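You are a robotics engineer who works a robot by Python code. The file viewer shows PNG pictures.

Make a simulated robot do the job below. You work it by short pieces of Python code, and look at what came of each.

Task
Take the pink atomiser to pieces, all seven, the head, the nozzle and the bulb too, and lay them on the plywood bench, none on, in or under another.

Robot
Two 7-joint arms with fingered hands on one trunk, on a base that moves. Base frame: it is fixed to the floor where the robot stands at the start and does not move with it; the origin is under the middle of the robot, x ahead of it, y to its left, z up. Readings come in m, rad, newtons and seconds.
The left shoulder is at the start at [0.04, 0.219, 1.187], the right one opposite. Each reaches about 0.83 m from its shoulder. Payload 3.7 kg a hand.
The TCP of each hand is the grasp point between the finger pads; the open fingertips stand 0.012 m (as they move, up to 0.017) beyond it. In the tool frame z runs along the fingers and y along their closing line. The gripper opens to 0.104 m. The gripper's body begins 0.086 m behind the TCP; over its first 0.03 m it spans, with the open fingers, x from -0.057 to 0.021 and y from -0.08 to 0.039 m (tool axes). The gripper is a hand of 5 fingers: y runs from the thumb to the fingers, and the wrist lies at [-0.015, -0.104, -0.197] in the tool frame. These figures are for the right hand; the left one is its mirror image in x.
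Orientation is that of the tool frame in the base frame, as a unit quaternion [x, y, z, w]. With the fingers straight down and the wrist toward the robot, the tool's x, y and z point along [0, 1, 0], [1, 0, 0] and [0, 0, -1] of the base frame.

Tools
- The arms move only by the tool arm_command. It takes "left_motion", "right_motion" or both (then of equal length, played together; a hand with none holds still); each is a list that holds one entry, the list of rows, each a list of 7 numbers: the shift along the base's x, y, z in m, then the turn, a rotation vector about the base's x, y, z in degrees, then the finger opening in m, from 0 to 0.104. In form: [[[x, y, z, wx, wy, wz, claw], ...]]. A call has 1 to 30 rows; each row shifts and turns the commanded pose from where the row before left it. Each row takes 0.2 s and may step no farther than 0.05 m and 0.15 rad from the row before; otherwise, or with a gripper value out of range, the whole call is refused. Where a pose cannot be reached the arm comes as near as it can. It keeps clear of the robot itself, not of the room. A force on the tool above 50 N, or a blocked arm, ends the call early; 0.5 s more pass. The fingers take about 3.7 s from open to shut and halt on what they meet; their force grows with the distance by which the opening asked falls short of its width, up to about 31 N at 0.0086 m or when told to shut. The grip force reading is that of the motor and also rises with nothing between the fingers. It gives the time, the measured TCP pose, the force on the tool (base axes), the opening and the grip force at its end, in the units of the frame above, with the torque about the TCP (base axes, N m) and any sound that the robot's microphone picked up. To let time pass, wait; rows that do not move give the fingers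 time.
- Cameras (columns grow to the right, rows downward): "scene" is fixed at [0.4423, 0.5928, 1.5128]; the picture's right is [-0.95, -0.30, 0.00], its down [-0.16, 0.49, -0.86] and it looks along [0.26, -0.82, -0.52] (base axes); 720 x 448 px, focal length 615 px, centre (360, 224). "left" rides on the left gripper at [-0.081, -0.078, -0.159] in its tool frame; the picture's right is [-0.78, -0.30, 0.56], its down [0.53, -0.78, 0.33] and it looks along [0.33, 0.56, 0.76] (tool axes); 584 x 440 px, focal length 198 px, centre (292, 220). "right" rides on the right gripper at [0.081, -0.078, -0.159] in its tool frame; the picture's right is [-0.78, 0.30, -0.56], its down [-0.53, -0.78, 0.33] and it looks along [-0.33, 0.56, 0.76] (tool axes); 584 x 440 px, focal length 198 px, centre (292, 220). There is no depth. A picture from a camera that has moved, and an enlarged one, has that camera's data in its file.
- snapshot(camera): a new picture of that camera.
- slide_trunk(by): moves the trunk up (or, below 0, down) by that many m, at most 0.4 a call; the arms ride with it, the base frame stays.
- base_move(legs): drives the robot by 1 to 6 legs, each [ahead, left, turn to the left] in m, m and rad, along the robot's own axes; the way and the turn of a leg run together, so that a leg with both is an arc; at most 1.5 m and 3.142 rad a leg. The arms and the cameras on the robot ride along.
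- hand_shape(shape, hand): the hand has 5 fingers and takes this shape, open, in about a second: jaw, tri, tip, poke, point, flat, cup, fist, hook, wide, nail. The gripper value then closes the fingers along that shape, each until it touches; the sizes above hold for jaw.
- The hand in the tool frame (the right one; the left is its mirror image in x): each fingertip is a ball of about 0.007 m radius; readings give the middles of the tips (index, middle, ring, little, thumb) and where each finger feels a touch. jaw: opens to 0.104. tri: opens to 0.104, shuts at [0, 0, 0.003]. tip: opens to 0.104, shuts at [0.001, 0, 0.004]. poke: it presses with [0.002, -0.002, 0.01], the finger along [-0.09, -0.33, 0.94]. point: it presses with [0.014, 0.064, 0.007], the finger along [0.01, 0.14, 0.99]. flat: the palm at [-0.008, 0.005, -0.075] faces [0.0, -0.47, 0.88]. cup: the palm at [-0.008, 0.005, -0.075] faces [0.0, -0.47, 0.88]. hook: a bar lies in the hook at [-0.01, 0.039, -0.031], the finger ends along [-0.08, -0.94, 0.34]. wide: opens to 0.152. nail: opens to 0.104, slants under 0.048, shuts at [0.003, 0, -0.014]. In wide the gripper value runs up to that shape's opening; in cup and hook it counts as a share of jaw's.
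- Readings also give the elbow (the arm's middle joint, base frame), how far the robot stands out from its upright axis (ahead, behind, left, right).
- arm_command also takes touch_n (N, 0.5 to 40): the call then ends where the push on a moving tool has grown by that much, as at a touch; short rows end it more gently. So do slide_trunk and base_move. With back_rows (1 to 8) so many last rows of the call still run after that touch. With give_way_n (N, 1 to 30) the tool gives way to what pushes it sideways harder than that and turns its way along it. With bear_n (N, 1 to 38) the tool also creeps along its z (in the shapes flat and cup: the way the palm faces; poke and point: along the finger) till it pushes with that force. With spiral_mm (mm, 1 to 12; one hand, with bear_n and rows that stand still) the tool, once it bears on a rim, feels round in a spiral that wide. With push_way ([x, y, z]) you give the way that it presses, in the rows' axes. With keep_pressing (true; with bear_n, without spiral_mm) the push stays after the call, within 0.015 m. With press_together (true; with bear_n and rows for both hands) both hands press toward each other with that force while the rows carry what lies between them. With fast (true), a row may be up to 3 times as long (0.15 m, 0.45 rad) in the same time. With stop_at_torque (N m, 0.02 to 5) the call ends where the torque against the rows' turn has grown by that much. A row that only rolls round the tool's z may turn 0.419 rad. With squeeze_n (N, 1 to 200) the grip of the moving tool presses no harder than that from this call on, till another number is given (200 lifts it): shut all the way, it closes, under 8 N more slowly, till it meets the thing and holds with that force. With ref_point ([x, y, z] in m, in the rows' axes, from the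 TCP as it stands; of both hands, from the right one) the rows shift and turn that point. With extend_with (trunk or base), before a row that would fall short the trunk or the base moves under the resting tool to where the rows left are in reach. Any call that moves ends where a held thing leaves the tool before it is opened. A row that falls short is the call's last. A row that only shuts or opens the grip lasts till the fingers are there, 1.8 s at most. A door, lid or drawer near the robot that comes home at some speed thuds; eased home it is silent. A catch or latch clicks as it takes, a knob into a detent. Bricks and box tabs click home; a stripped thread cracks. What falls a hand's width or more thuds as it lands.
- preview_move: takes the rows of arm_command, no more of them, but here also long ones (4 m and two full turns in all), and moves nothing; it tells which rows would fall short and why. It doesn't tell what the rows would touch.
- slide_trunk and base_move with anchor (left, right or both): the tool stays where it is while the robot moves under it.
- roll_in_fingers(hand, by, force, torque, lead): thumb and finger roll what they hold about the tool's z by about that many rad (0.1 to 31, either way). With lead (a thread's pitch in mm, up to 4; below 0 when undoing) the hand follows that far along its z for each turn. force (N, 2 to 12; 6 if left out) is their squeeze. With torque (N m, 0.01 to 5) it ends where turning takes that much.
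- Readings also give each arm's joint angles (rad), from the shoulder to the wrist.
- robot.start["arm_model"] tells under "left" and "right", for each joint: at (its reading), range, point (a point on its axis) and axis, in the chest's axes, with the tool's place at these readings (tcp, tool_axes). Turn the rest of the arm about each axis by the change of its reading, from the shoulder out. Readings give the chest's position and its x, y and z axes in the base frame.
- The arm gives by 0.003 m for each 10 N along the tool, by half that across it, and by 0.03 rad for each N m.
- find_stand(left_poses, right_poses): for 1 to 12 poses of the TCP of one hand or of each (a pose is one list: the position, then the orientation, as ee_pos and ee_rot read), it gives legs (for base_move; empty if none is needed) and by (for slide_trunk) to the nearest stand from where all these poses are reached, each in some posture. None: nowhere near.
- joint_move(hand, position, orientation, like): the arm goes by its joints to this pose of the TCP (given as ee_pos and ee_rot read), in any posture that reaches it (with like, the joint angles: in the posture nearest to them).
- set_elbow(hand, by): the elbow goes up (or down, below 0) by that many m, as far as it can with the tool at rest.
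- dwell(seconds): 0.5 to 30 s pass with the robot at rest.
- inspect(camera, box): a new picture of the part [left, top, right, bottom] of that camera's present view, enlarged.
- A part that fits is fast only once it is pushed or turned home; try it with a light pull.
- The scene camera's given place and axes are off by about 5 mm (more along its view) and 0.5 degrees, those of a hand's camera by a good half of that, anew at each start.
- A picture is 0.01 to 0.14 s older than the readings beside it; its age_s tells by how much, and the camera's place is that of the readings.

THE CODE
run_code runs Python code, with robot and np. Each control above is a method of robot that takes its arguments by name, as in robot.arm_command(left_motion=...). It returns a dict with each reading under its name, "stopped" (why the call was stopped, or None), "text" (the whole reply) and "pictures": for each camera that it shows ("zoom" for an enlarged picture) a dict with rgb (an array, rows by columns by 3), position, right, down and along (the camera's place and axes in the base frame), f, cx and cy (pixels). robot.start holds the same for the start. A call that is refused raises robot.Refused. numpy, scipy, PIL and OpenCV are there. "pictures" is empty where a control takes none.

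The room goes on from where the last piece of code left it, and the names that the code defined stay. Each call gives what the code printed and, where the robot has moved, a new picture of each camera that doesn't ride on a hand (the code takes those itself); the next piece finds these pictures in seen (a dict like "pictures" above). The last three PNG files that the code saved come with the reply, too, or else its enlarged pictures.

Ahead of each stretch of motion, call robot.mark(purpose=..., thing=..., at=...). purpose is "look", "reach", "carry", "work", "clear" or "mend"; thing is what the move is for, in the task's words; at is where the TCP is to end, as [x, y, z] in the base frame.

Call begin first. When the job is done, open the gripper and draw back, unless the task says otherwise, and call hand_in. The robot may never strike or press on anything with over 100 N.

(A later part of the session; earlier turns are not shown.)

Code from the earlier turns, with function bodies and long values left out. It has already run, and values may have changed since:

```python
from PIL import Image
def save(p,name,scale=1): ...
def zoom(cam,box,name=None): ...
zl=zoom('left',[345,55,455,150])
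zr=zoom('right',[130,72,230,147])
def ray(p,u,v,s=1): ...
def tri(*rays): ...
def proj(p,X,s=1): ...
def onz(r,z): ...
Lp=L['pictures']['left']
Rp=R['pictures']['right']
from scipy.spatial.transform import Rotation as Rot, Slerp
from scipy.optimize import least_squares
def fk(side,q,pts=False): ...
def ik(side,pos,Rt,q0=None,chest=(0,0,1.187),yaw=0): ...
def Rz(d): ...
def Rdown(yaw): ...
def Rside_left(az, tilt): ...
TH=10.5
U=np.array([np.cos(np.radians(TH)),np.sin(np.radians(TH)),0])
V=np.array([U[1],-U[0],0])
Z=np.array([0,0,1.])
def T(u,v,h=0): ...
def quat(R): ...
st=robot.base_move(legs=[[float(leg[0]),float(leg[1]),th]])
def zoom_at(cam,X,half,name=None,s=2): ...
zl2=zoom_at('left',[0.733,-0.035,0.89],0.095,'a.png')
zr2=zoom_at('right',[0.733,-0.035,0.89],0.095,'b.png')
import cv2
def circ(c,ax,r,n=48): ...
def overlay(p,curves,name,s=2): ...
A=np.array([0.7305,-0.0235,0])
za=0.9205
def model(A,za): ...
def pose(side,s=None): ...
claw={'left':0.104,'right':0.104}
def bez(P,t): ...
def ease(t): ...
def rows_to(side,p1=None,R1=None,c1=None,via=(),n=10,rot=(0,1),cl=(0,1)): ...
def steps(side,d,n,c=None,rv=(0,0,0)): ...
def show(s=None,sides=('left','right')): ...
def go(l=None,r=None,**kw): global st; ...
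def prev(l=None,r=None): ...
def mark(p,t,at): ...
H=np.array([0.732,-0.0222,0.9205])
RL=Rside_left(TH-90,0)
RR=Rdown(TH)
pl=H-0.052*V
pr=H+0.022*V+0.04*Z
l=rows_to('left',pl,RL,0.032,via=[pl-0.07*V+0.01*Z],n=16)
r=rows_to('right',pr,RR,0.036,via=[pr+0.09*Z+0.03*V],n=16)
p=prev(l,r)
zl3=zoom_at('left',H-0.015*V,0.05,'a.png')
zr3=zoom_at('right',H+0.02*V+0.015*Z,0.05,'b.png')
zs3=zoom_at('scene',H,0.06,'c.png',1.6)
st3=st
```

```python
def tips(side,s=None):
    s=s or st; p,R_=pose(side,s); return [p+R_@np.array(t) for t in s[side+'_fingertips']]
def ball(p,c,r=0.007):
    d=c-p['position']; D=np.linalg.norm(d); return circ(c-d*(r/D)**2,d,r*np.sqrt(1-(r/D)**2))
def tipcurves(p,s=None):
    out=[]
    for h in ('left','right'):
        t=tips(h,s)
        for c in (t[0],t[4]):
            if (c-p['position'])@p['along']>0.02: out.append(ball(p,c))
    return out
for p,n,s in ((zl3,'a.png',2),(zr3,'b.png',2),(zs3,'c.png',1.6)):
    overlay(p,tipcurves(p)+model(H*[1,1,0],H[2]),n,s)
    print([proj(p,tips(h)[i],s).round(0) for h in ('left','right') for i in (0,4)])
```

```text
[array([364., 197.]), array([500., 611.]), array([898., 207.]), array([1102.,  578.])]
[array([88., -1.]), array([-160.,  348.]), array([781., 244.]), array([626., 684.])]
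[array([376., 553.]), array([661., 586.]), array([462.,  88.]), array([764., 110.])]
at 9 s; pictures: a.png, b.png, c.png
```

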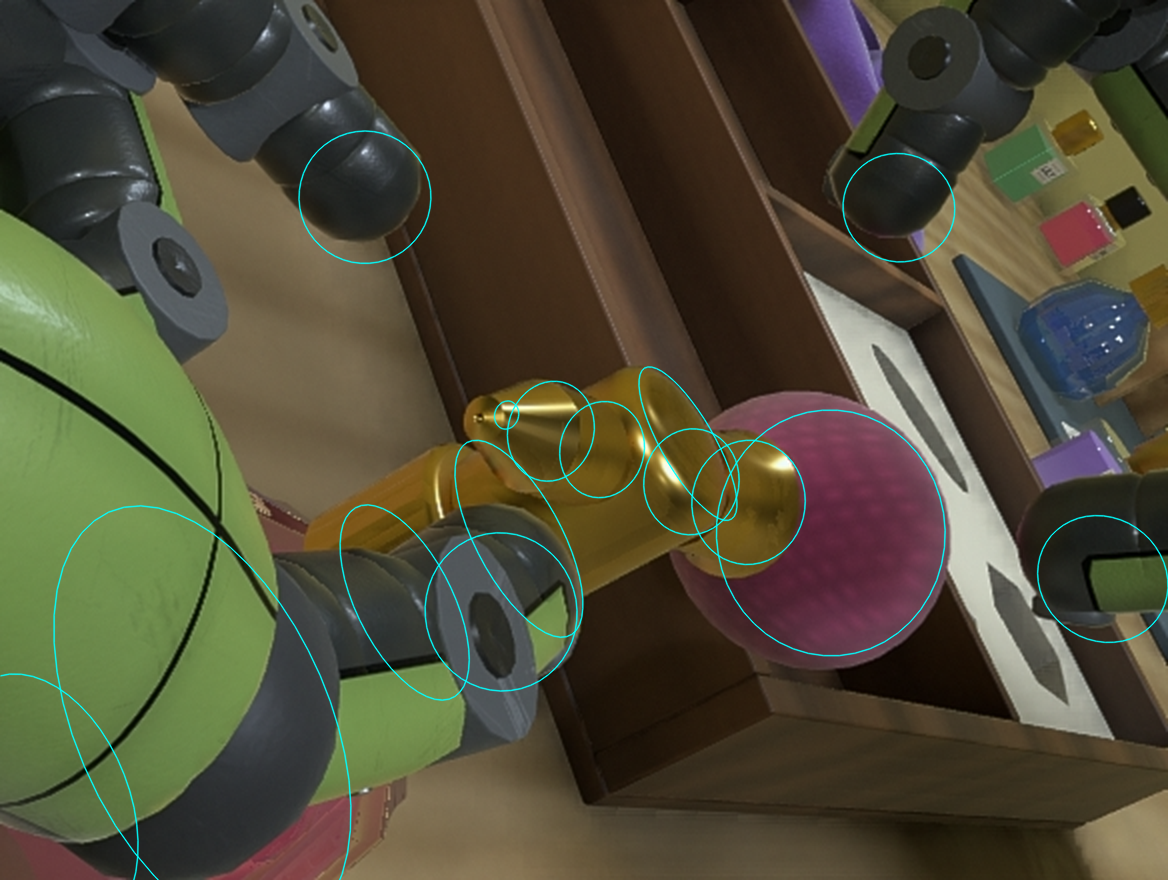

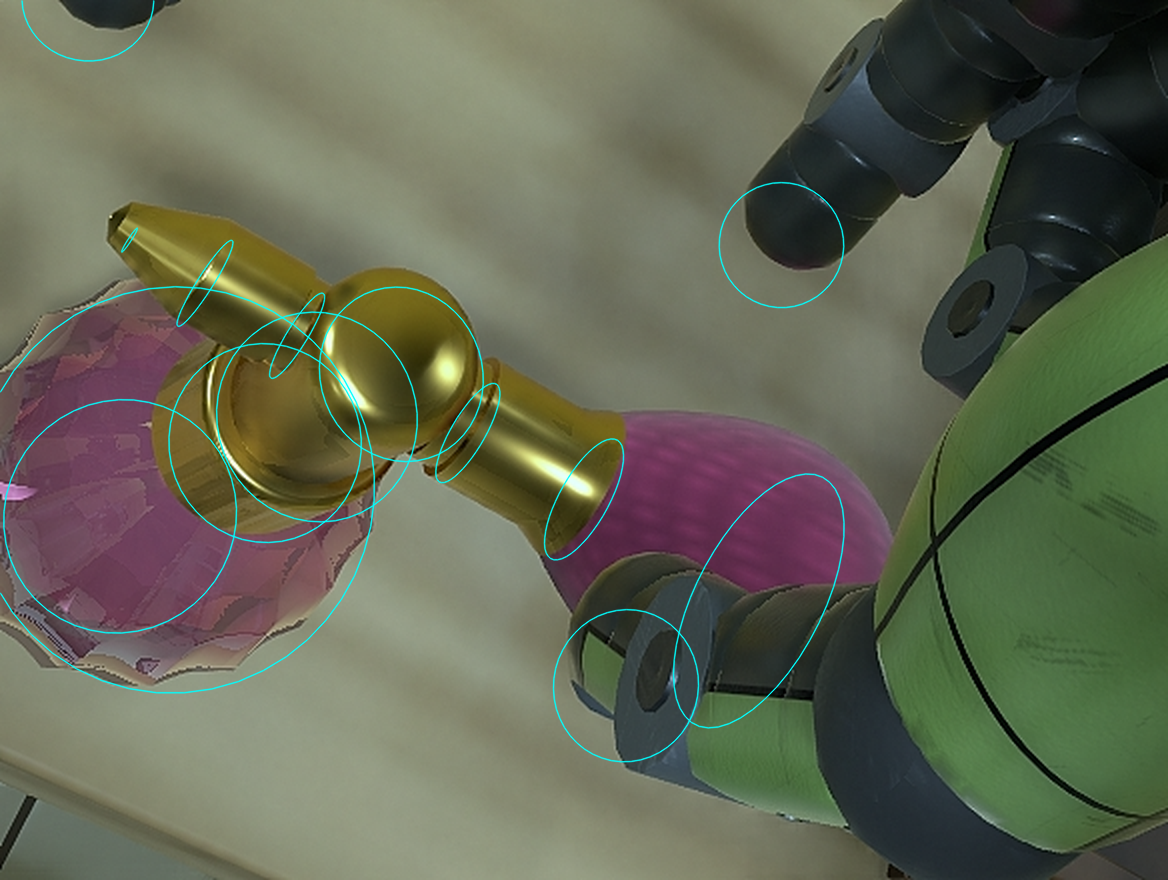

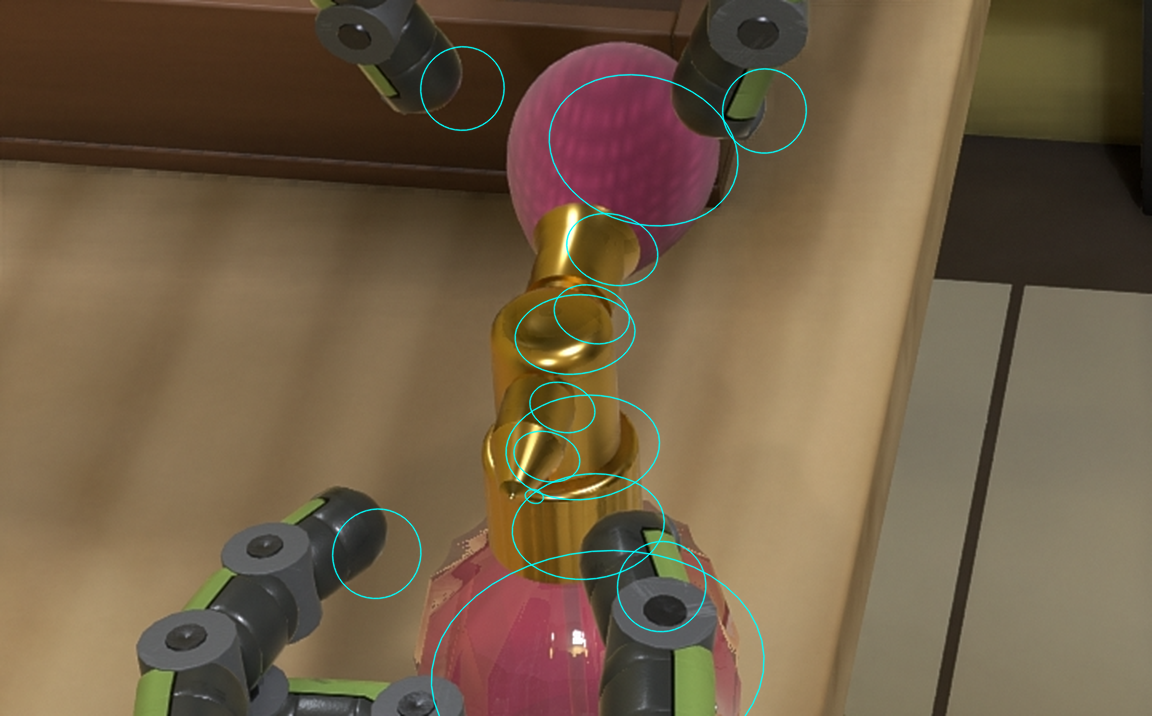

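```python
def corr(p,x):
    Rm=np.c_[p['right'],p['down'],p['along']]; R2=Rm@Rot.from_rotvec(x[3:]).as_matrix()
    q=dict(p); q['position']=p['position']+Rm@x[:3]; q['right'],q['down'],q['along']=R2.T; return q
tl=tips('left',st3);tr=tips('right',st3)
known=dict(li=tl[0],lt=tl[4],ri=tr[0],rt=tr[4])
obs=[(0,zl,2,dict(tip=(333,562),cone=(370,524),top=(450,400),neck=(579,319),fer=(508,389),end=(783,117))),
(0,zl2,2,dict(tip=(633,504),cone=(692,479),top=(832,398),neck=(1001,333),fer=(890,384))),
(0,zl3,2,dict(tip=(479,418),cone=(531,436),top=(683,440),neck=(739,504),li=(355,176),lt=(497,585),ri=(892,182),rt=(1086,542),tray=(587,804))),
(1,zr,2,dict(tip=(216,153),cone=(288,194),top=(457,245),neck=(646,408),fer=(531,338),end=(942,584))),
(1,zr2,2,dict(top=(57,321),neck=(243,420),fer=(131,371),end=(523,542),tray=(892,744))),
(1,zr3,2,dict(tip=(116,220),cone=(200,267),top=(397,352),neck=(584,483),fer=(461,417),ri=(806,207),rt=(655,632),li=(116,-33))),
(2,zs3,1.6,dict(tip=(513,494),cone=(526,453),top=(552,321),neck=(587,244),li=(343,530),lt=(627,556),ri=(420,70),rt=(716,93),tray=(719,207)))]
obs[0][3]['tray']=(1096,212)
names=['tip','cone','top','neck','fer','end','tray']
X0=np.array([H-0.033*V,H-0.023*V,H+0.008*Z,H+.029*V,H+.012*V,H+.078*V,[0.765,-0.178,0.82]])
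def res(x):
    cams=x[:18].reshape(3,6); P=dict(zip(names,x[18:39].reshape(-1,3))); off=x[39:].reshape(-1,3); P.update({k:v+off[2 if k[0]=='l' else 5] for k,v in known.items()}); out=[]
    for j,(c,p,s,o) in enumerate(obs):
        q=corr(p,cams[c]); q['position']=q['position']+off[j]
        for k,uv in o.items():
            D=(P[k]-q['position'])@q['along']
            out+=list((proj(q,P[k],s)-uv)/s/q['f']*D/(0.0008 if k in known or k=='top' else 0.0004))
    out+=list(cams[:2,:3].ravel()/0.003)+list(cams[:2,3:].ravel()/0.005)+list(cams[2,:3]/0.005)+list(cams[2,3:]/0.009)+list(off.ravel()/0.0008)
    return np.array(out)
s_=least_squares(res,np.r_[np.zeros(18),X0.ravel(),np.zeros(21)],x_scale=0.001)
CAM=dict(zip(('left','right','scene'),s_.x[:18].reshape(3,6))); print(CAM, np.sqrt(np.mean(s_.fun**2)))
PT=dict(zip(names,s_.x[18:39].reshape(-1,3))); print(s_.x[39:].reshape(-1,3))
for k,v in PT.items(): print(k,v,((v-H)@U).round(4),((v-H)@V).round(4))
```

```text
{'left': array([ 0.0008,  0.0017, -0.0008, -0.0034, -0.0024,  0.0006]), 'right': array([-0.0025,  0.0053, -0.0002,  0.0032, -0.0015,  0.0023]), 'scene': array([-0.0003,  0.0024, -0.0046, -0.0008,  0.0092,  0.0059])} 0.5655324934276341
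[[ 0.0003  0.0008 -0.0001]
 [-0.0009 -0.0006  0.0001]
 [-0.0001 -0.0006  0.0001]
 [-0.      0.0005  0.0005]
 [ 0.0003 -0.0003 -0.0005]
 [ 0.0005  0.0001 -0.0002]
 [-0.      0.0001  0.    ]]
tip [0.7228 0.0116 0.9181] -0.0029 -0.0349
cone [0.7243 0.0017 0.9186] -0.0032 -0.0249
top [ 0.7295 -0.0214  0.9262] -0.0023 -0.0013
neck [ 0.7339 -0.0499  0.9191] -0.0032 0.0276
fer [ 0.7303 -0.0324  0.9193] -0.0035 0.0098
end [ 0.7437 -0.098   0.9183] -0.0023 0.0767
tray [ 0.7616 -0.1764  0.8199] 0.001 0.1571
at 9 s; pictures: none, as the robot has not moved
```

```python
H=H-0.003*U-0.0015*V; H[2]=0.9188; print(H)
def look(cam,X,half,name=None,curves=None,s=None):
    s=s or (1.6 if cam=='scene' else 2)
    z=corr(zoom_at(cam,X,half),CAM[cam])
    if name: overlay(z,(tipcurves(z)+curves) if curves is not None else [],name,s)
    return z
pl=H-0.0215*V; pr=H+0.0205*V+0.0035*Z
l=rows_to('left',pl,RL,0.024,n=6); r=rows_to('right',pr,RR,0.026,n=6)
print(robot.preview_move(left_motion=[l],right_motion=[r])['text'][:200])
mark('reach','nozzle and bulb',pr)
go(l,r)
print(pose('left')[0]-pl,pose('right')[0]-pr)
m=model(H*[1,1,0],H[2])[:5]
a=look('left',H,0.04,'a.png',m);b=look('right',H,0.04,'b.png',m);c=look('scene',H,0.04,'c.png',m)
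```

```text
[ 0.7288 -0.0213  0.9188]
every row is in reach
left fingertips at the last pose, as now bent (base frame): [[0.749, 0.0, 0.92], [0.713, 0.045, 0.911], [0.708, 0.052, 0.895], [0.706, 0.058, 0.884], [0.702, -0.008, 0.92]]
right
t 10.6 stopped: None
  left [0.7265, -0.0, 0.9199] [0.452, 0.545, -0.452, 0.543] F [-1.4, 0.2, 0.2] T [0.02, 0.03, 0.01] w 0.0237 g 0.1 tips [-0.0002, 0.019, 0.005] [-0.0006, -0.0206, 0.0035] q [0.59, 0.74, -1.232, 1.759, -2.107, -0.227, -1.784]
  right [0.7317, -0.04, 0.9207] [0.64, 0.769, -0.002, 0.0] F [0.1, 0.9, -1.1] T [0.01, -0.01, 0.03] w 0.0272 g 0.0 tips [0.0007, 0.0191, 0.0038] [0.0005, -0.0197, 0.0028] q [1.185, 0.478, -1.379, 2.04, -2.522, 1.665, -1.714]
  * left joints allow a turn about the tool's z of [2.269, -6.283]
  * right joints allow a turn about the tool's z of [4.887, -1.047]
[0.0016 0.0001 0.0011] [-0.0008  0.0014 -0.0016]
at 11 s; pictures: scene, a.png, b.png, c.png
```

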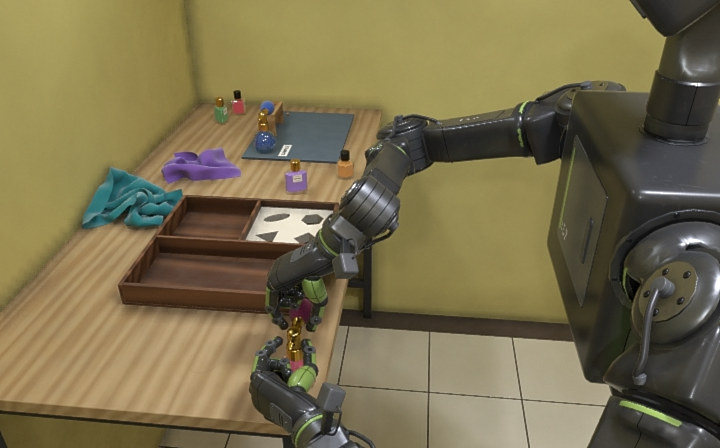

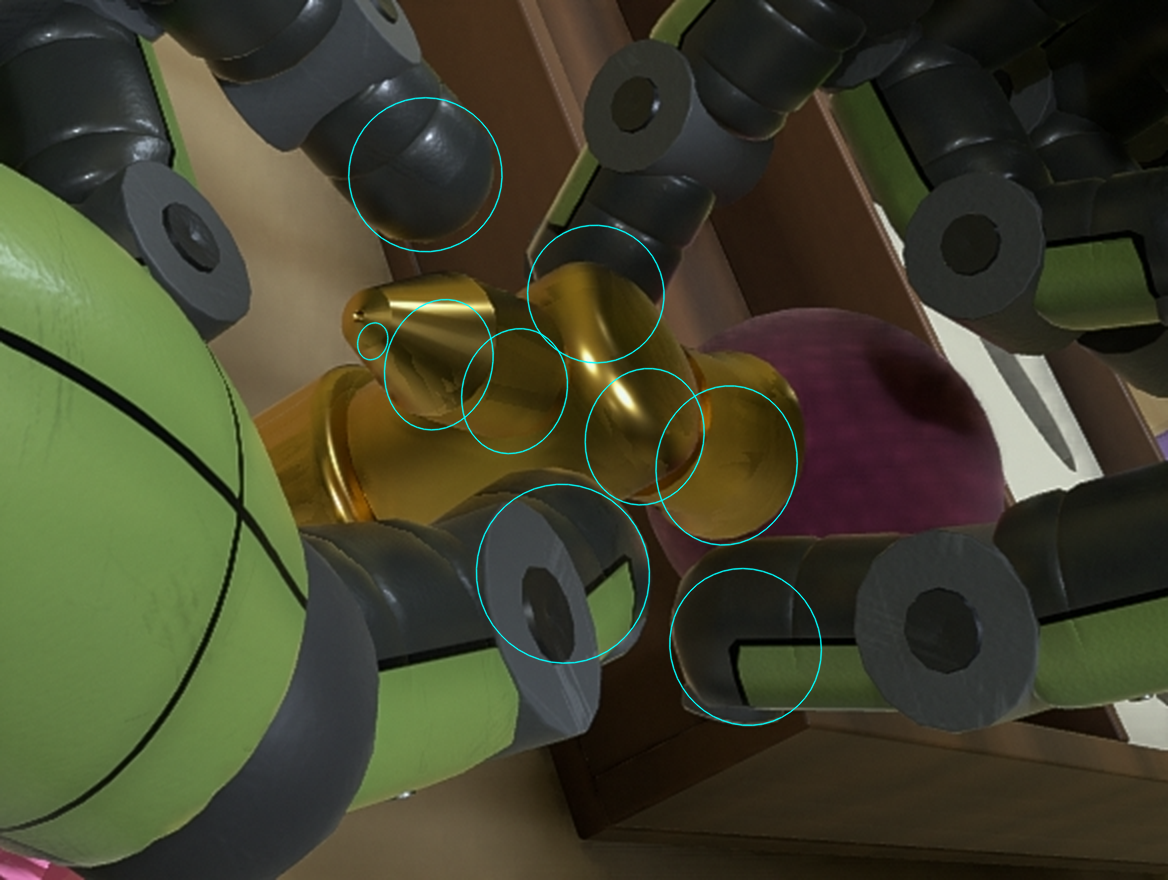

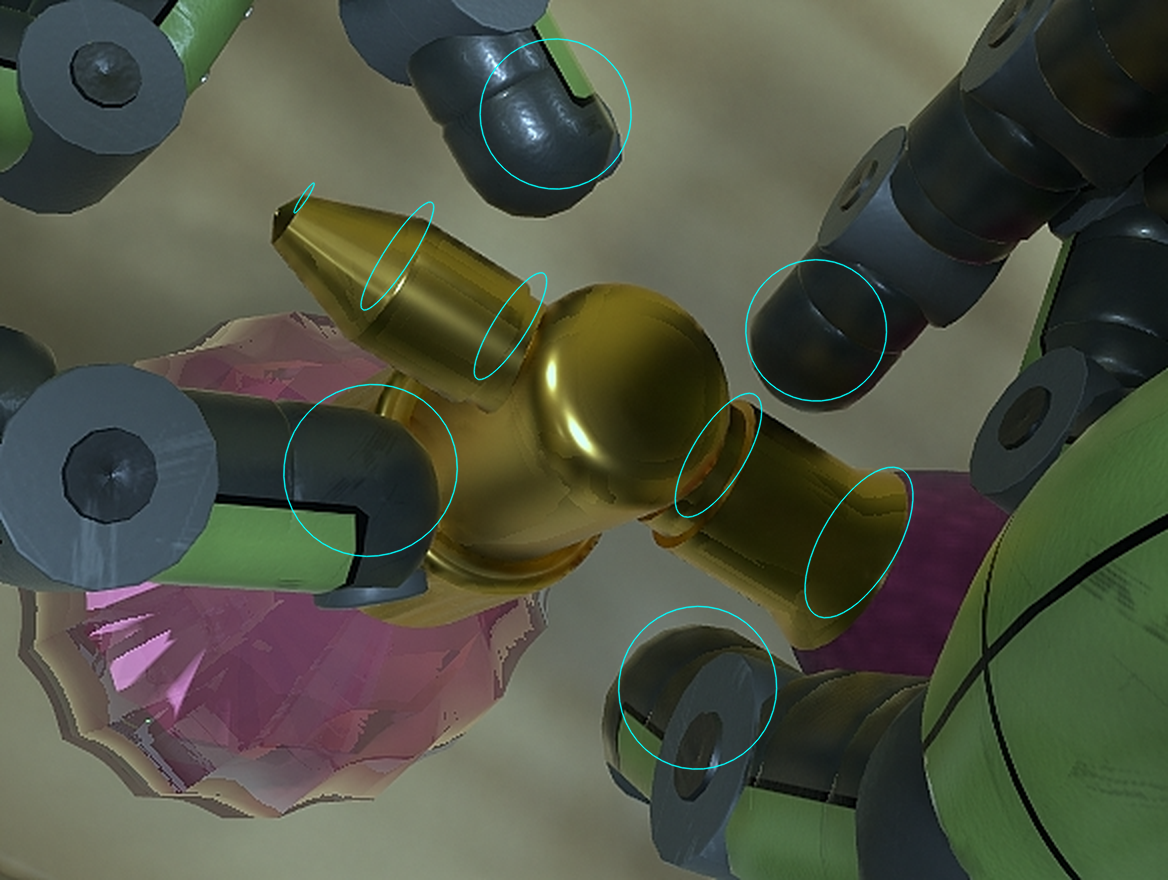

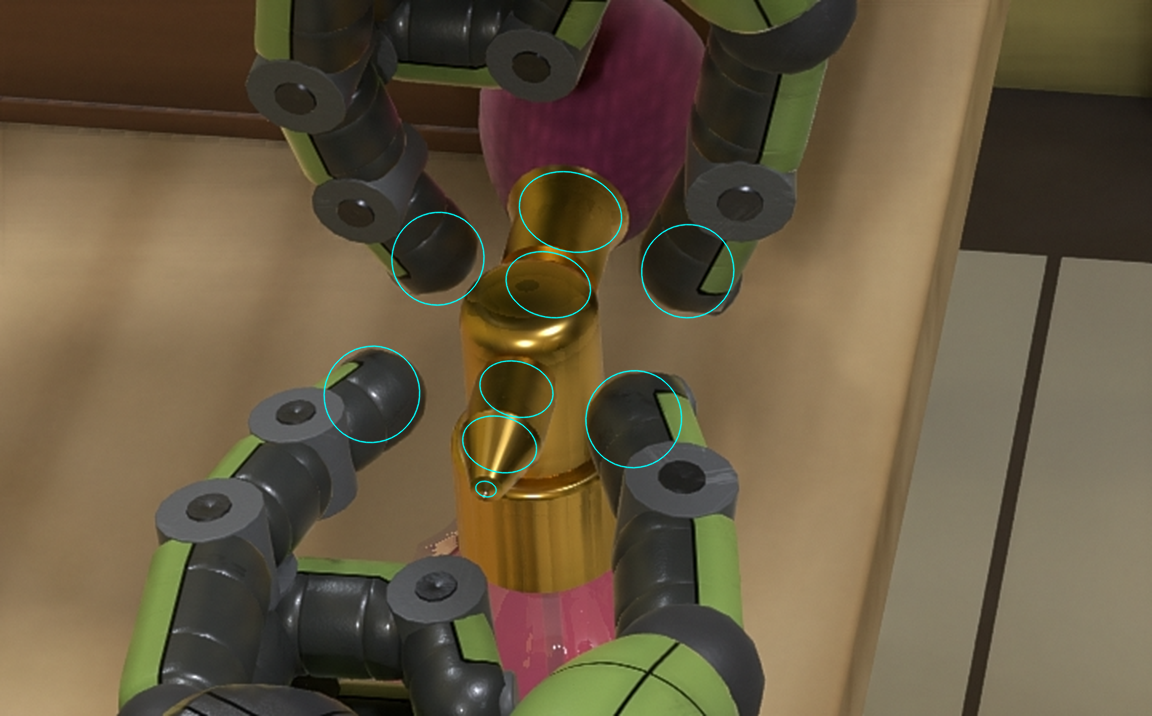

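```python
def t3(pa=None,pb=None,pc=None):
    rs=[]
    if pa: rs.append(ray(a,*pa,2))
    if pb: rs.append(ray(b,*pb,2))
    if pc: rs.append(ray(c,*pc,1.6))
    return tri(*rs)
def uvz(x,o=None):
    d=x-(H if o is None else o); return np.array([d@U,d@V,d[2]])*1000
Q=dict(tip=t3((358,316),(285,222),(484,490)),cone=t3((436,345),(385,281),(497,445)),neck=t3((730,446),(852,560),(569,211)),
 li=t3((421,168),(541,142),(377,395)),lt=t3((560,560),(352,497),(638,420)),ri=t3((597,265),(822,340),(431,247)),rt=t3((752,625),(692,712),(686,266)))
for k,(x,e) in Q.items(): print(k,uvz(x).round(1),e)
for h in ('left','right'): print(h,[uvz(tips(h)[i]).round(1) for i in (0,4)])
```

```text
tip [ -0.  -33.5  -0.5] [2.2, 2.4, 0.5]
cone [ -0.1 -23.5  -0.2] [1.8, 2.2, 0.5]
neck [-0.3 28.6  0.8] [1.6, 1.9, 0.4]
li [ 19.7 -16.4   0.7] [1.6, 1.9, 0.4]
lt [-19.9 -18.4   1.9] [1.7, 1.8, 0.2]
ri [19.7 19.2 -1.3] [1.8, 1.9, 0.5]
rt [-20.6  18.3   0.2] [1.7, 2.2, 0.5]
left [array([ 20.6, -16.3,   1.3]), array([-19. , -17.8,   1.7])]
right [array([18.5, 18.3, -2. ]), array([-20.2,  18.4,  -0.8])]
at 11 s; pictures: none, as the robot has not moved
```

```python
mark('reach','nozzle and bulb',pr)
l=steps('left',-0.0013*Z-0.0007*V,1,0.021)+steps('left',[0,0,0],2,0.0)
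r=steps('right',0.0011*Z+0.0012*V,1,0.023)+steps('right',[0,0,0],2,0.0)
go(l,r,squeeze_n=20)
a=look('left',H,0.04,'a.png');b=look('right',H,0.04,'b.png');c=look('scene',H,0.04,'c.png')
```

```text
t 12.5 stopped: None
  left [0.7269, 0.0008, 0.9214] [0.452, 0.541, -0.451, 0.547] F [0.3, -0.7, 4.6] T [-0.03, -0.05, 0.04] w 0.0061 g 20.3 tips [-0.003, 0.0073, 0.0048] [-0.0013, -0.0109, 0.0019] q [0.597, 0.738, -1.239, 1.752, -2.112, -0.244, -1.775]
  right [0.7319, -0.0405, 0.9248] [0.64, 0.768, -0.001, 0.0] F [-0.2, 0.6, 2.9] T [-0.01, -0.04, -0.01] w 0.0098 g 19.7 tips [0.0013, 0.0111, 0.0046] [0.0009, -0.0115, 0.0026] q [1.189, 0.48, -1.375, 2.04, -2.519, 1.667, -1.716]
  * left_mean force [-0.1, -0.27, 4.68]
  * left_touch [[-0.0012, 0.0039, 0.0029], None, None, None, [-0.0007, -0.0061, 0.0019]]
  * right_mean force [1.46, 0.32, 2.3]
  * right_touch [[0.0009, 0.0082, 0.0052], None, None, None, [0.0004, -0.0069, 0.0036]]
  * left joints allow a turn about the tool's z of [2.269, -6.283]
  * right joints allow a turn about the tool's z of [4.887, -1.047]
at 12 s; pictures: scene, a.png, b.png, c.png
```

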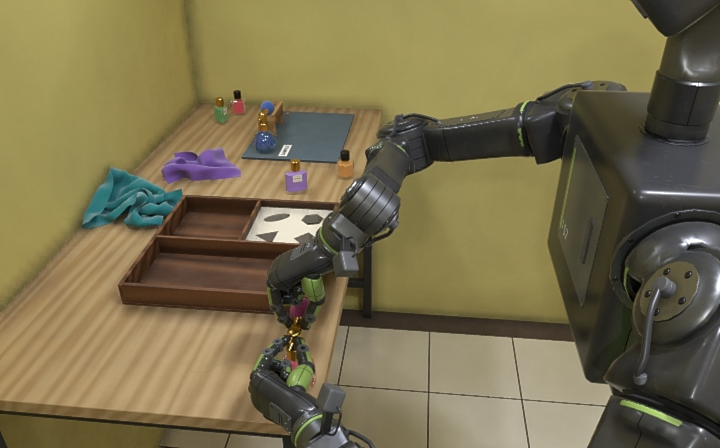

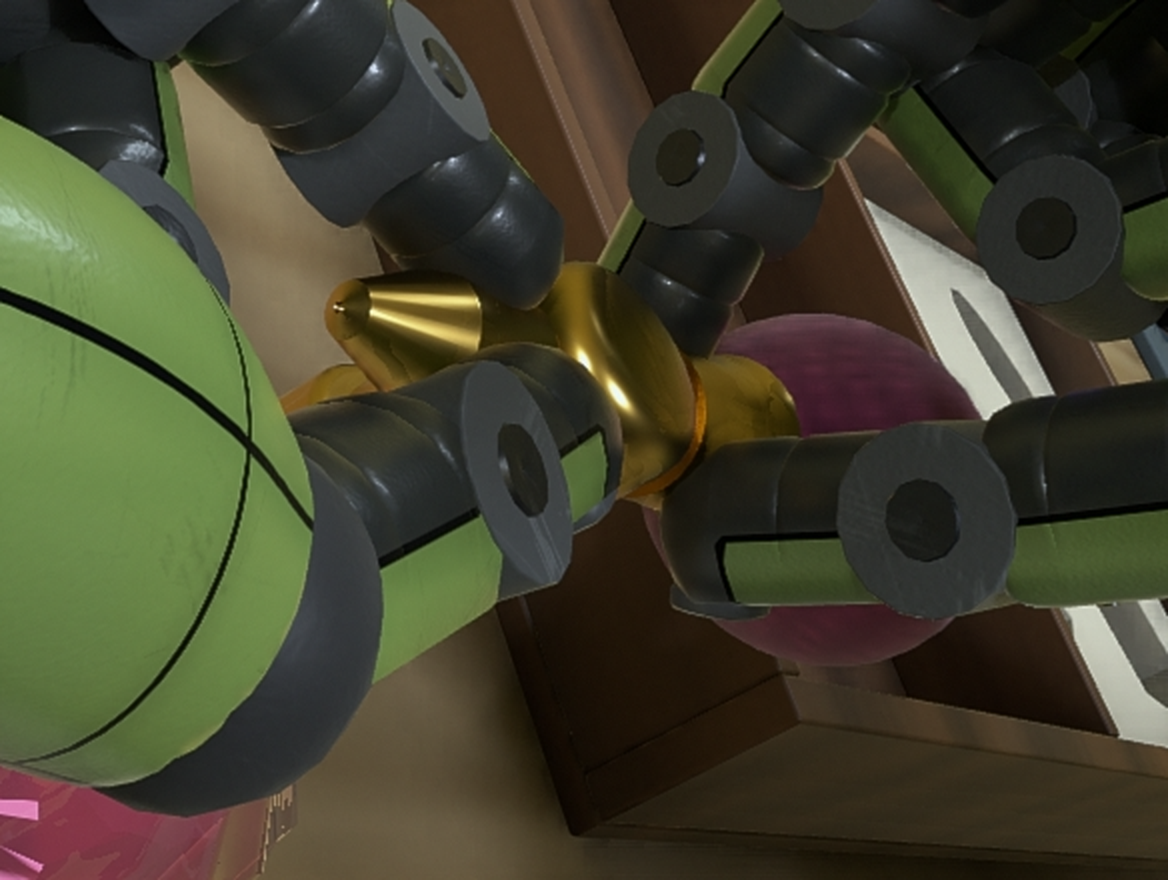

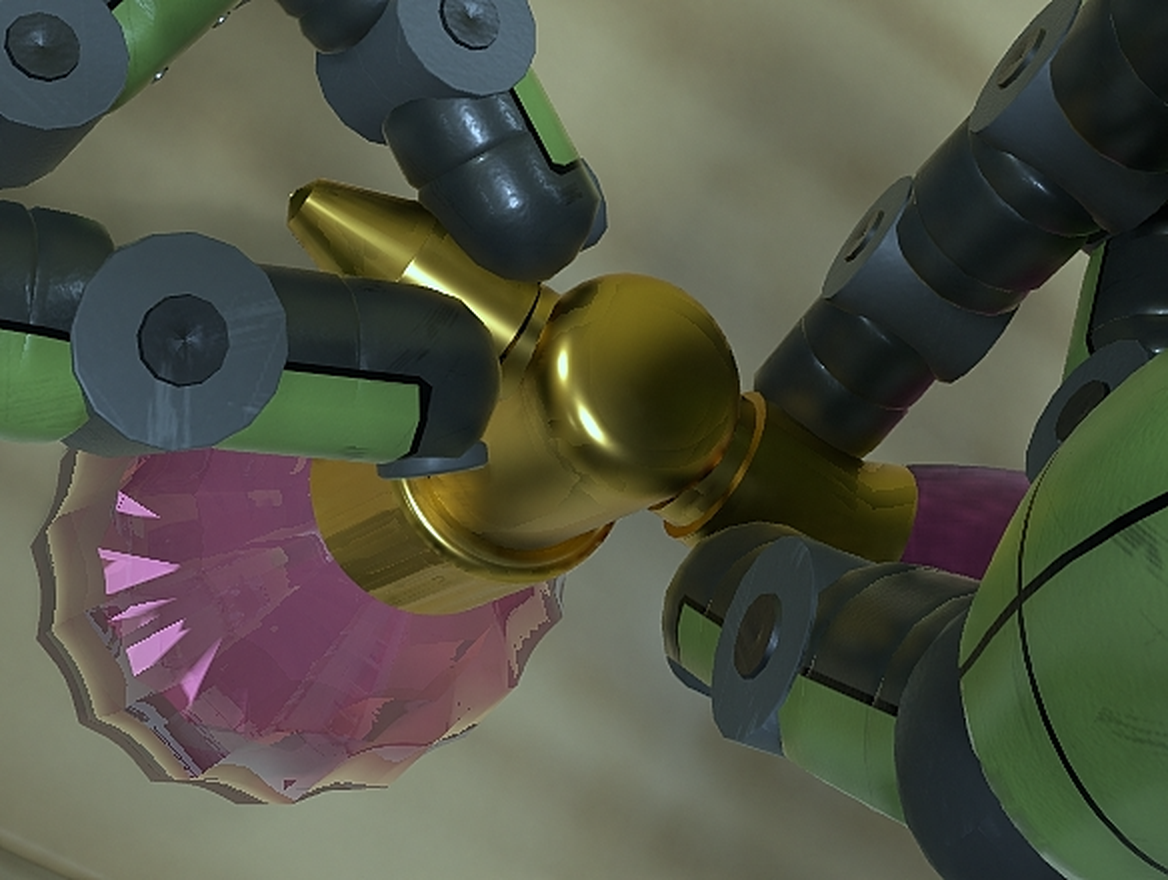

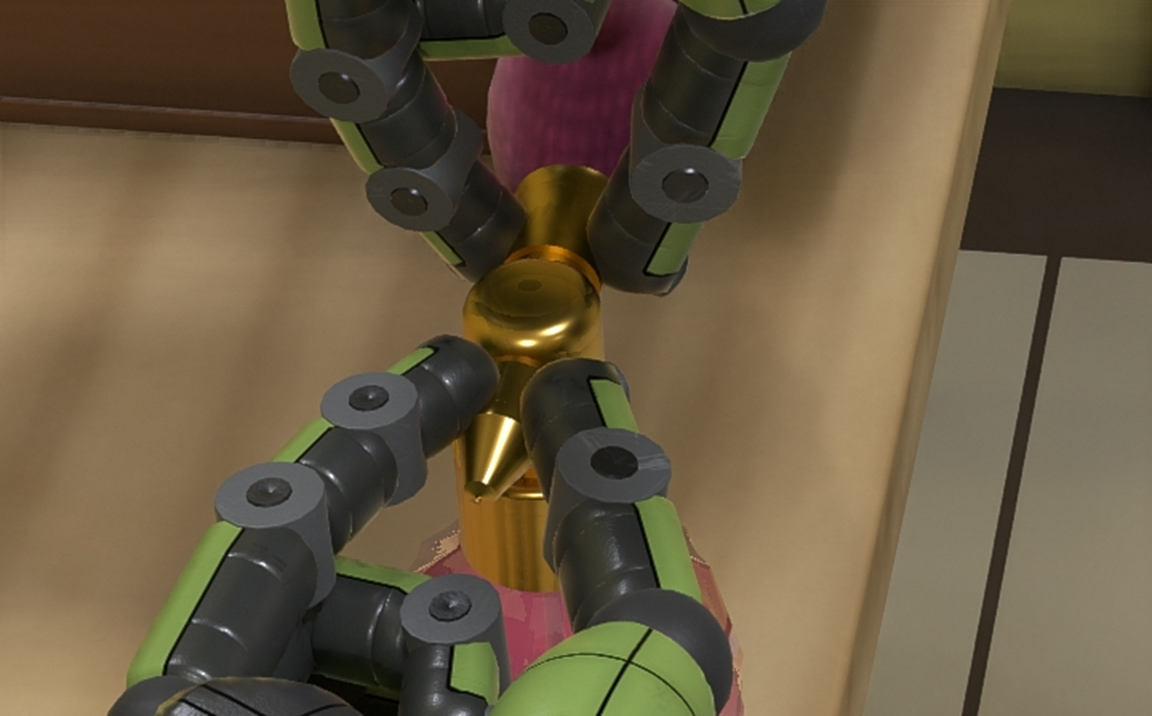

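```python
print(st['chest position'],st['chest axes'],st['trunk travel left (down, up)'], st3['chest position'],st3['chest axes'])
mark('mend','nozzle',pl)
go(l=steps('left',[0,0,0],1,0.017)+steps('left',-0.002*Z-0.0005*V,1,0.017))
print(st['chest position'],st['chest axes'])
a=look('left',H,0.04,'a.png');b=look('right',H,0.04,'b.png');c=look('scene',H,0.04,'c.png')
```

```text
[0.2776, -0.0821, 1.1854] [[0.9816, 0.1908, -0.0015], [-0.1908, 0.9816, -0.0005], [0.0014, 0.0007, 1.0]] [-0.424, 0.047] [0.2778, -0.0821, 1.1863] [[0.9816, 0.1908, -0.0021], [-0.1908, 0.9816, -0.0006], [0.0019, 0.001, 1.0]]
t 14.3 stopped: None
  left [0.7262, -0.0002, 0.9181] [0.452, 0.544, -0.451, 0.544] F [0.0, 0.8, 0.4] T [-0.01, -0.01, 0.02] w 0.017 g 0.1 tips [0.0, 0.0168, 0.0055] [0.0005, -0.0182, 0.0036] q [0.597, 0.74, -1.246, 1.747, -2.117, -0.246, -1.773]
  right [0.732, -0.0405, 0.9248] [0.64, 0.769, -0.001, 0.001] F [-0.4, -1.0, 2.6] T [0.02, -0.01, 0.0] w 0.0098 g 20.2 tips [0.0013, 0.0111, 0.0046] [0.0009, -0.0115, 0.0026] q [1.189, 0.48, -1.375, 2.042, -2.519, 1.667, -1.714]
  * right_touch [[0.0011, 0.0079, 0.0042], None, None, None, [0.0002, -0.0066, 0.0041]]
  * left joints allow a turn about the tool's z of [2.269, -6.283]
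[0.2781, -0.082, 1.1854] [[0.9816, 0.1908, -0.002], [-0.1908, 0.9816, -0.0005], [0.0018, 0.0008, 1.0]]
at 14 s; pictures: scene, a.png, b.png, c.png
```

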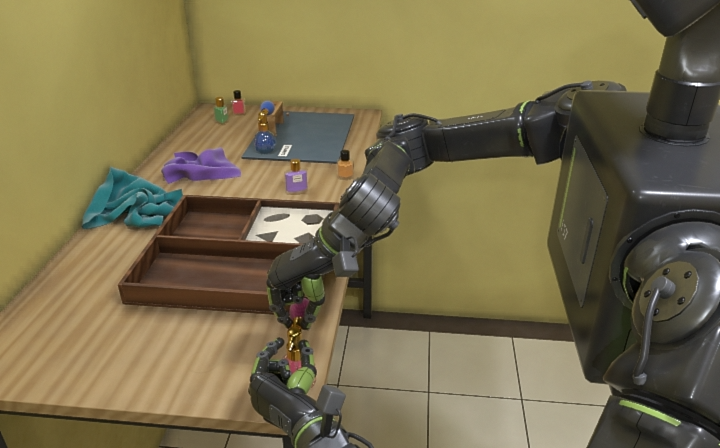

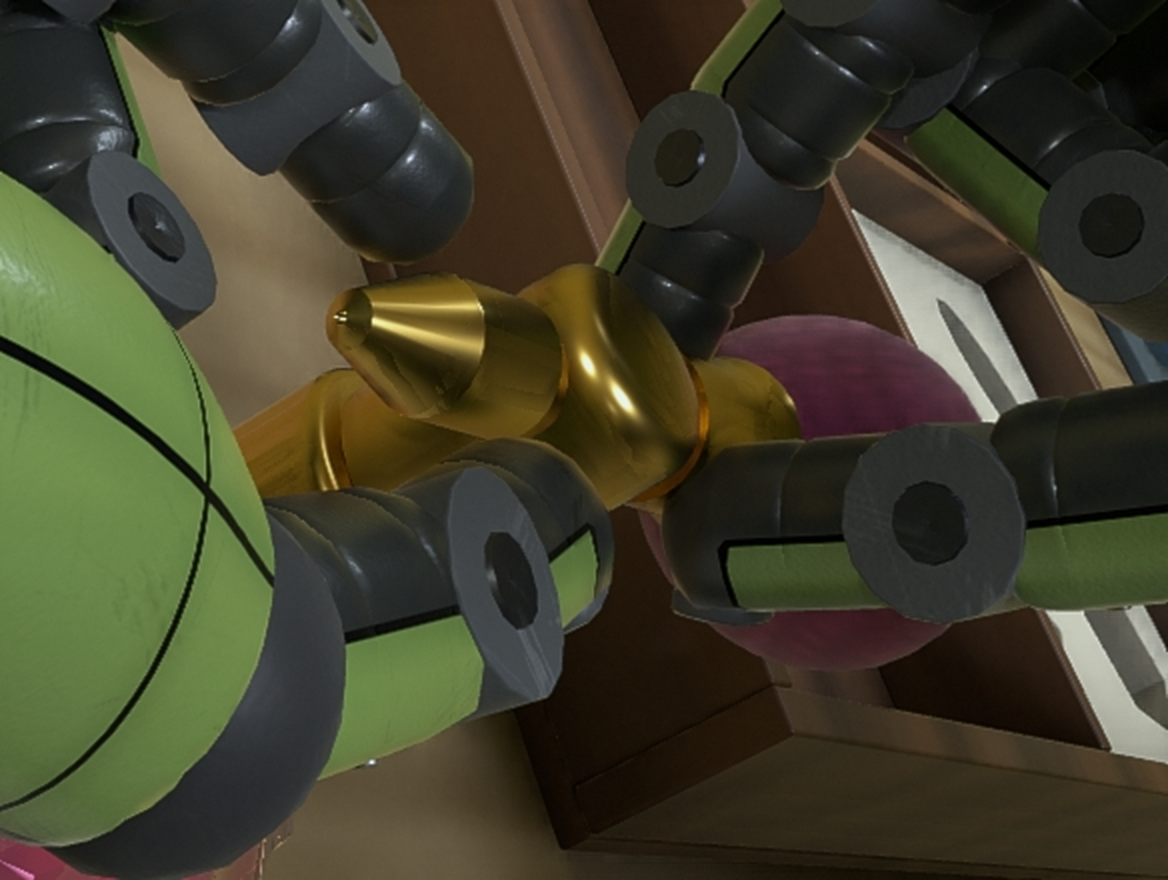

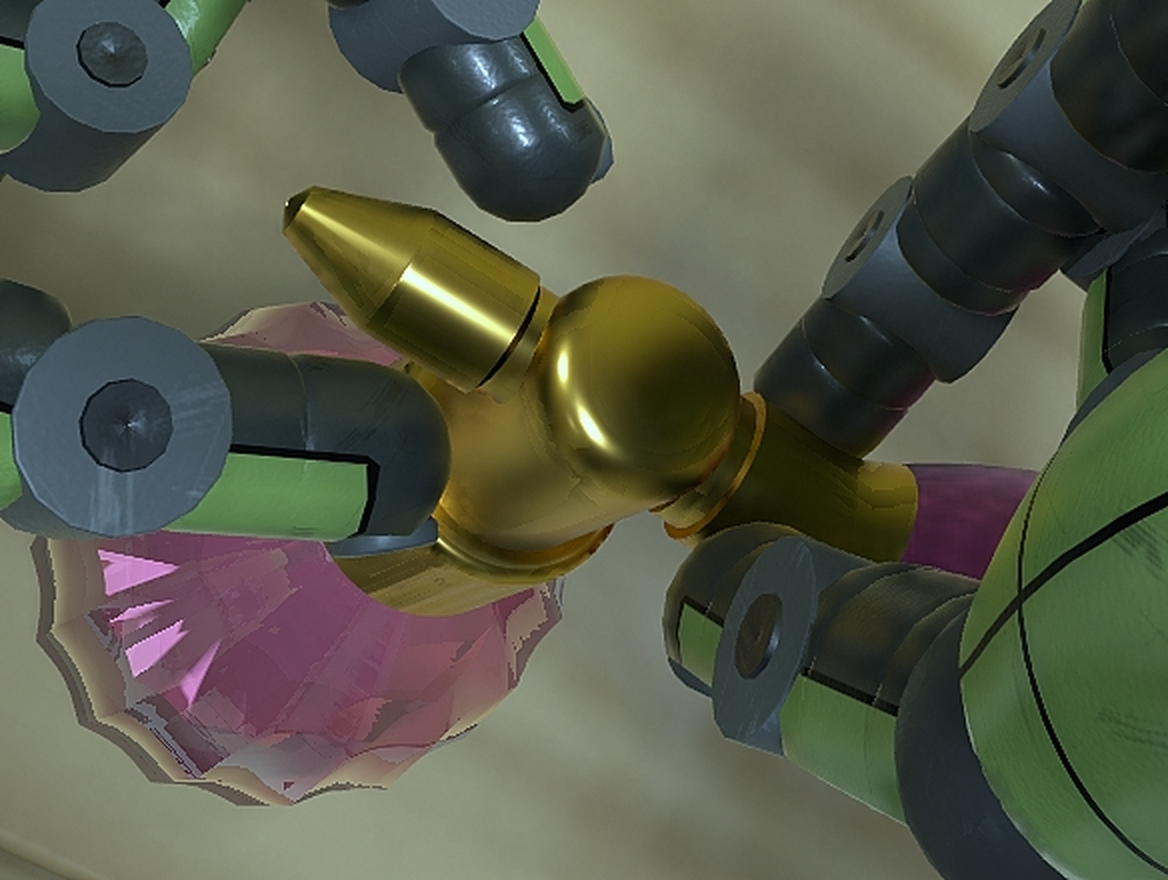

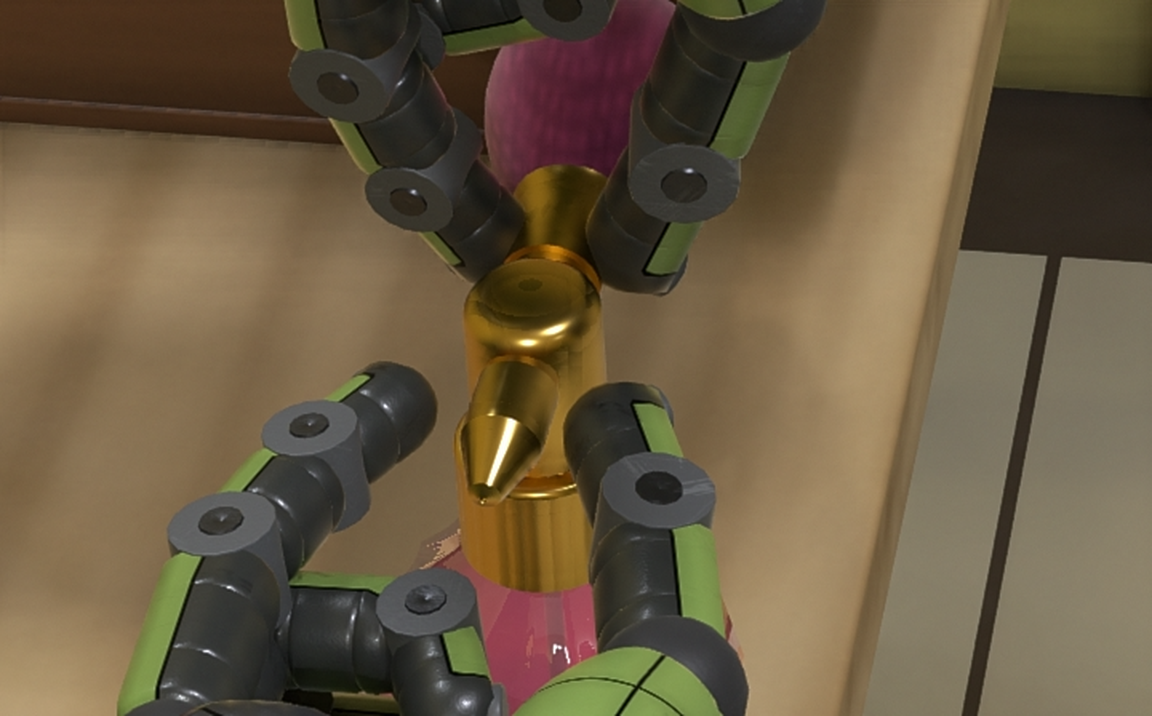

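```python
Q=dict(tip=t3((341,317),(296,209),(484,496)),cone=t3((421,345),(398,268),(499,447)),
 li=t3((401,190),(529,147),(389,409)),lt=t3((524,529),(364,448),(615,431)))
for k,(x,e) in Q.items(): print(k,uvz(x).round(1),e)
for h in ('left','right'): print(h,[uvz(tips(h)[i]).round(1) for i in (0,4)])
```

```text
tip [  1.1 -33.   -2.2] [1.9, 1.2, 0.8]
cone [  0.8 -22.7  -1.6] [1.5, 1.1, 0.5]
li [ 18.5 -16.7  -1.4] [1.2, 0.9, 0.4]
lt [-15.8 -18.6  -0.4] [1.4, 1.0, 0.4]
left [array([ 18.1, -15.7,  -0.7]), array([-16.9, -17.6,  -1.2])]
right [array([10.8, 18.2,  1.4]), array([-11.8,  18.6,   3.4])]
at 14 s; pictures: none, as the robot has not moved
```

```python
mark('reach','nozzle',pl)
go(l=steps('left',-0.0007*Z-0.0005*U,1,0.017)+steps('left',[0,0,0],2,0.0),squeeze_n=16)
b=look('right',H,0.04,'b.png');c=look('scene',H,0.04,'c.png')
```

```text
t 16.0 stopped: None
  left [0.7262, 0.0003, 0.9178] [0.452, 0.544, -0.45, 0.545] F [1.5, 0.3, 0.1] T [-0.02, 0.01, -0.03] w 0.0032 g 0.0 tips [-0.0027, 0.0011, 0.0024] [0.0043, -0.0049, 0.0] q [0.597, 0.74, -1.248, 1.745, -2.117, -0.25, -1.773]
  right [0.7314, -0.0405, 0.9243] [0.64, 0.769, -0.002, 0.0] F [-0.2, 0.0, 1.9] T [0.02, 0.02, 0.02] w 0.0092 g 20.1 tips [0.001, 0.0114, 0.0027] [-0.003, -0.0115, 0.0026] q [1.189, 0.48, -1.375, 2.044, -2.517, 1.667, -1.716]
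  * left_mean force [0.82, -0.85, 0.22]
  * right_mean force [-0.41, 0.28, 2.55]
  * right_touch [[-0.0003, 0.0068, 0.005], None, None, None, [-0.0016, -0.0072, 0.0044]]
  * left joints allow a turn about the tool's z of [2.269, -6.283]
at 16 s; pictures: scene, b.png, c.png
```

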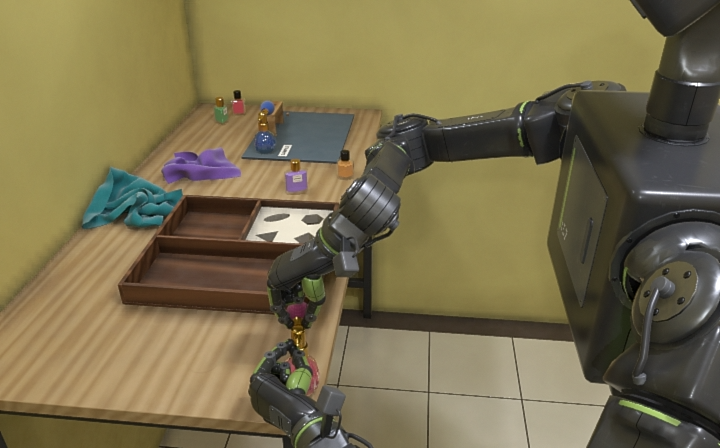

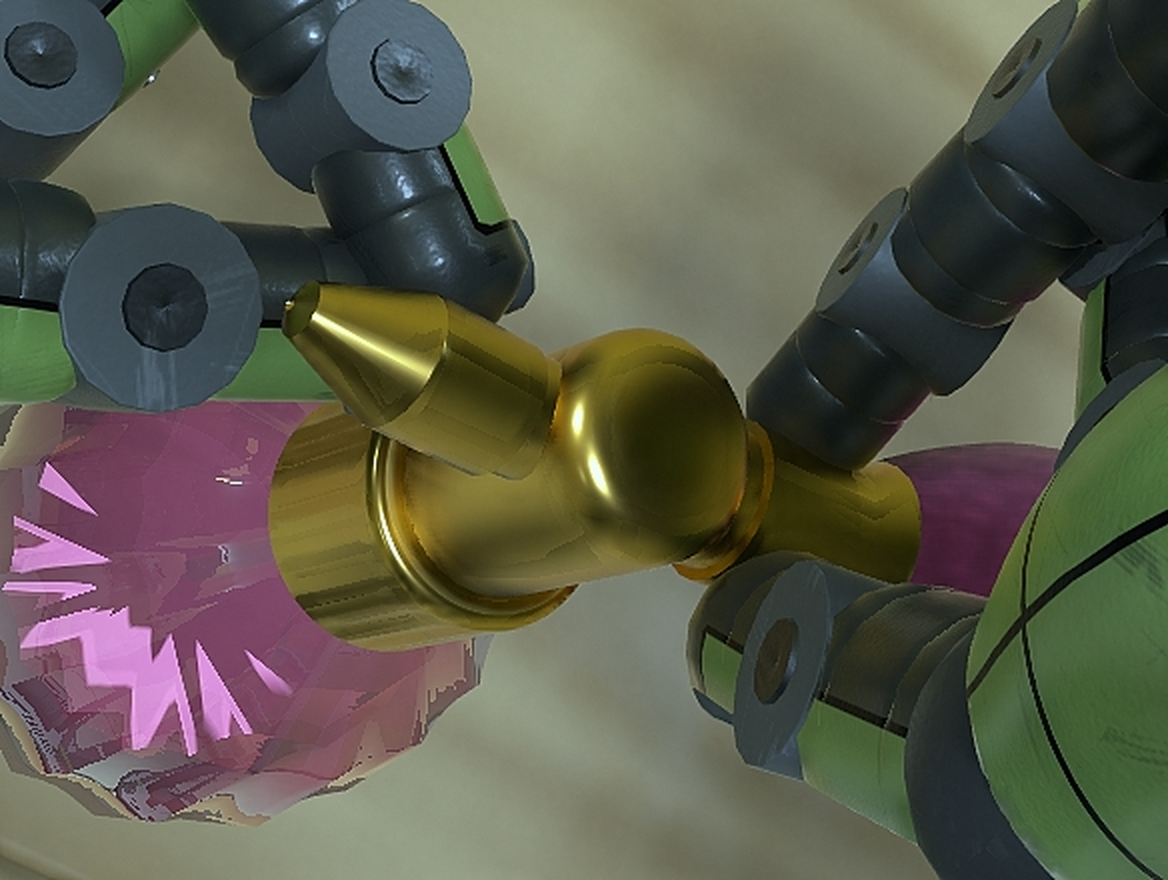

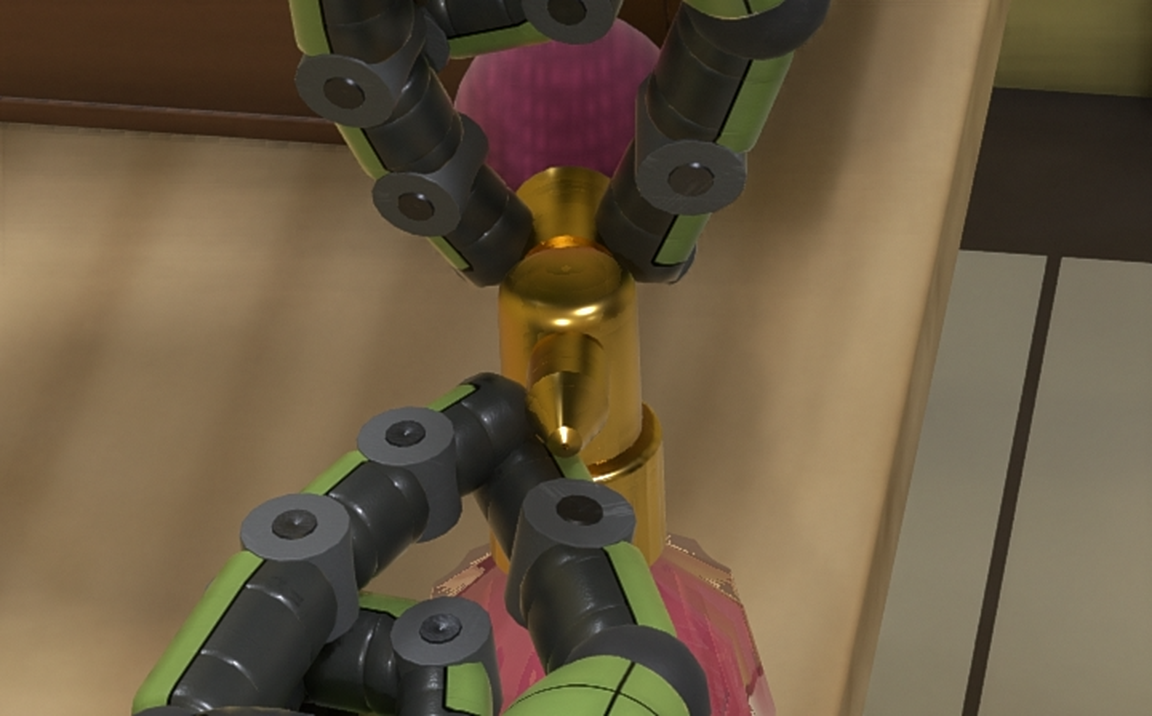

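```python
a=look('left',H-0.02*Z,0.07,'a.png');b=look('right',H-0.03*Z,0.07,'b.png');c=look('scene',H-0.035*Z,0.07,'c.png')
```

```text
at 16 s; pictures: a.png, b.png, c.png
```

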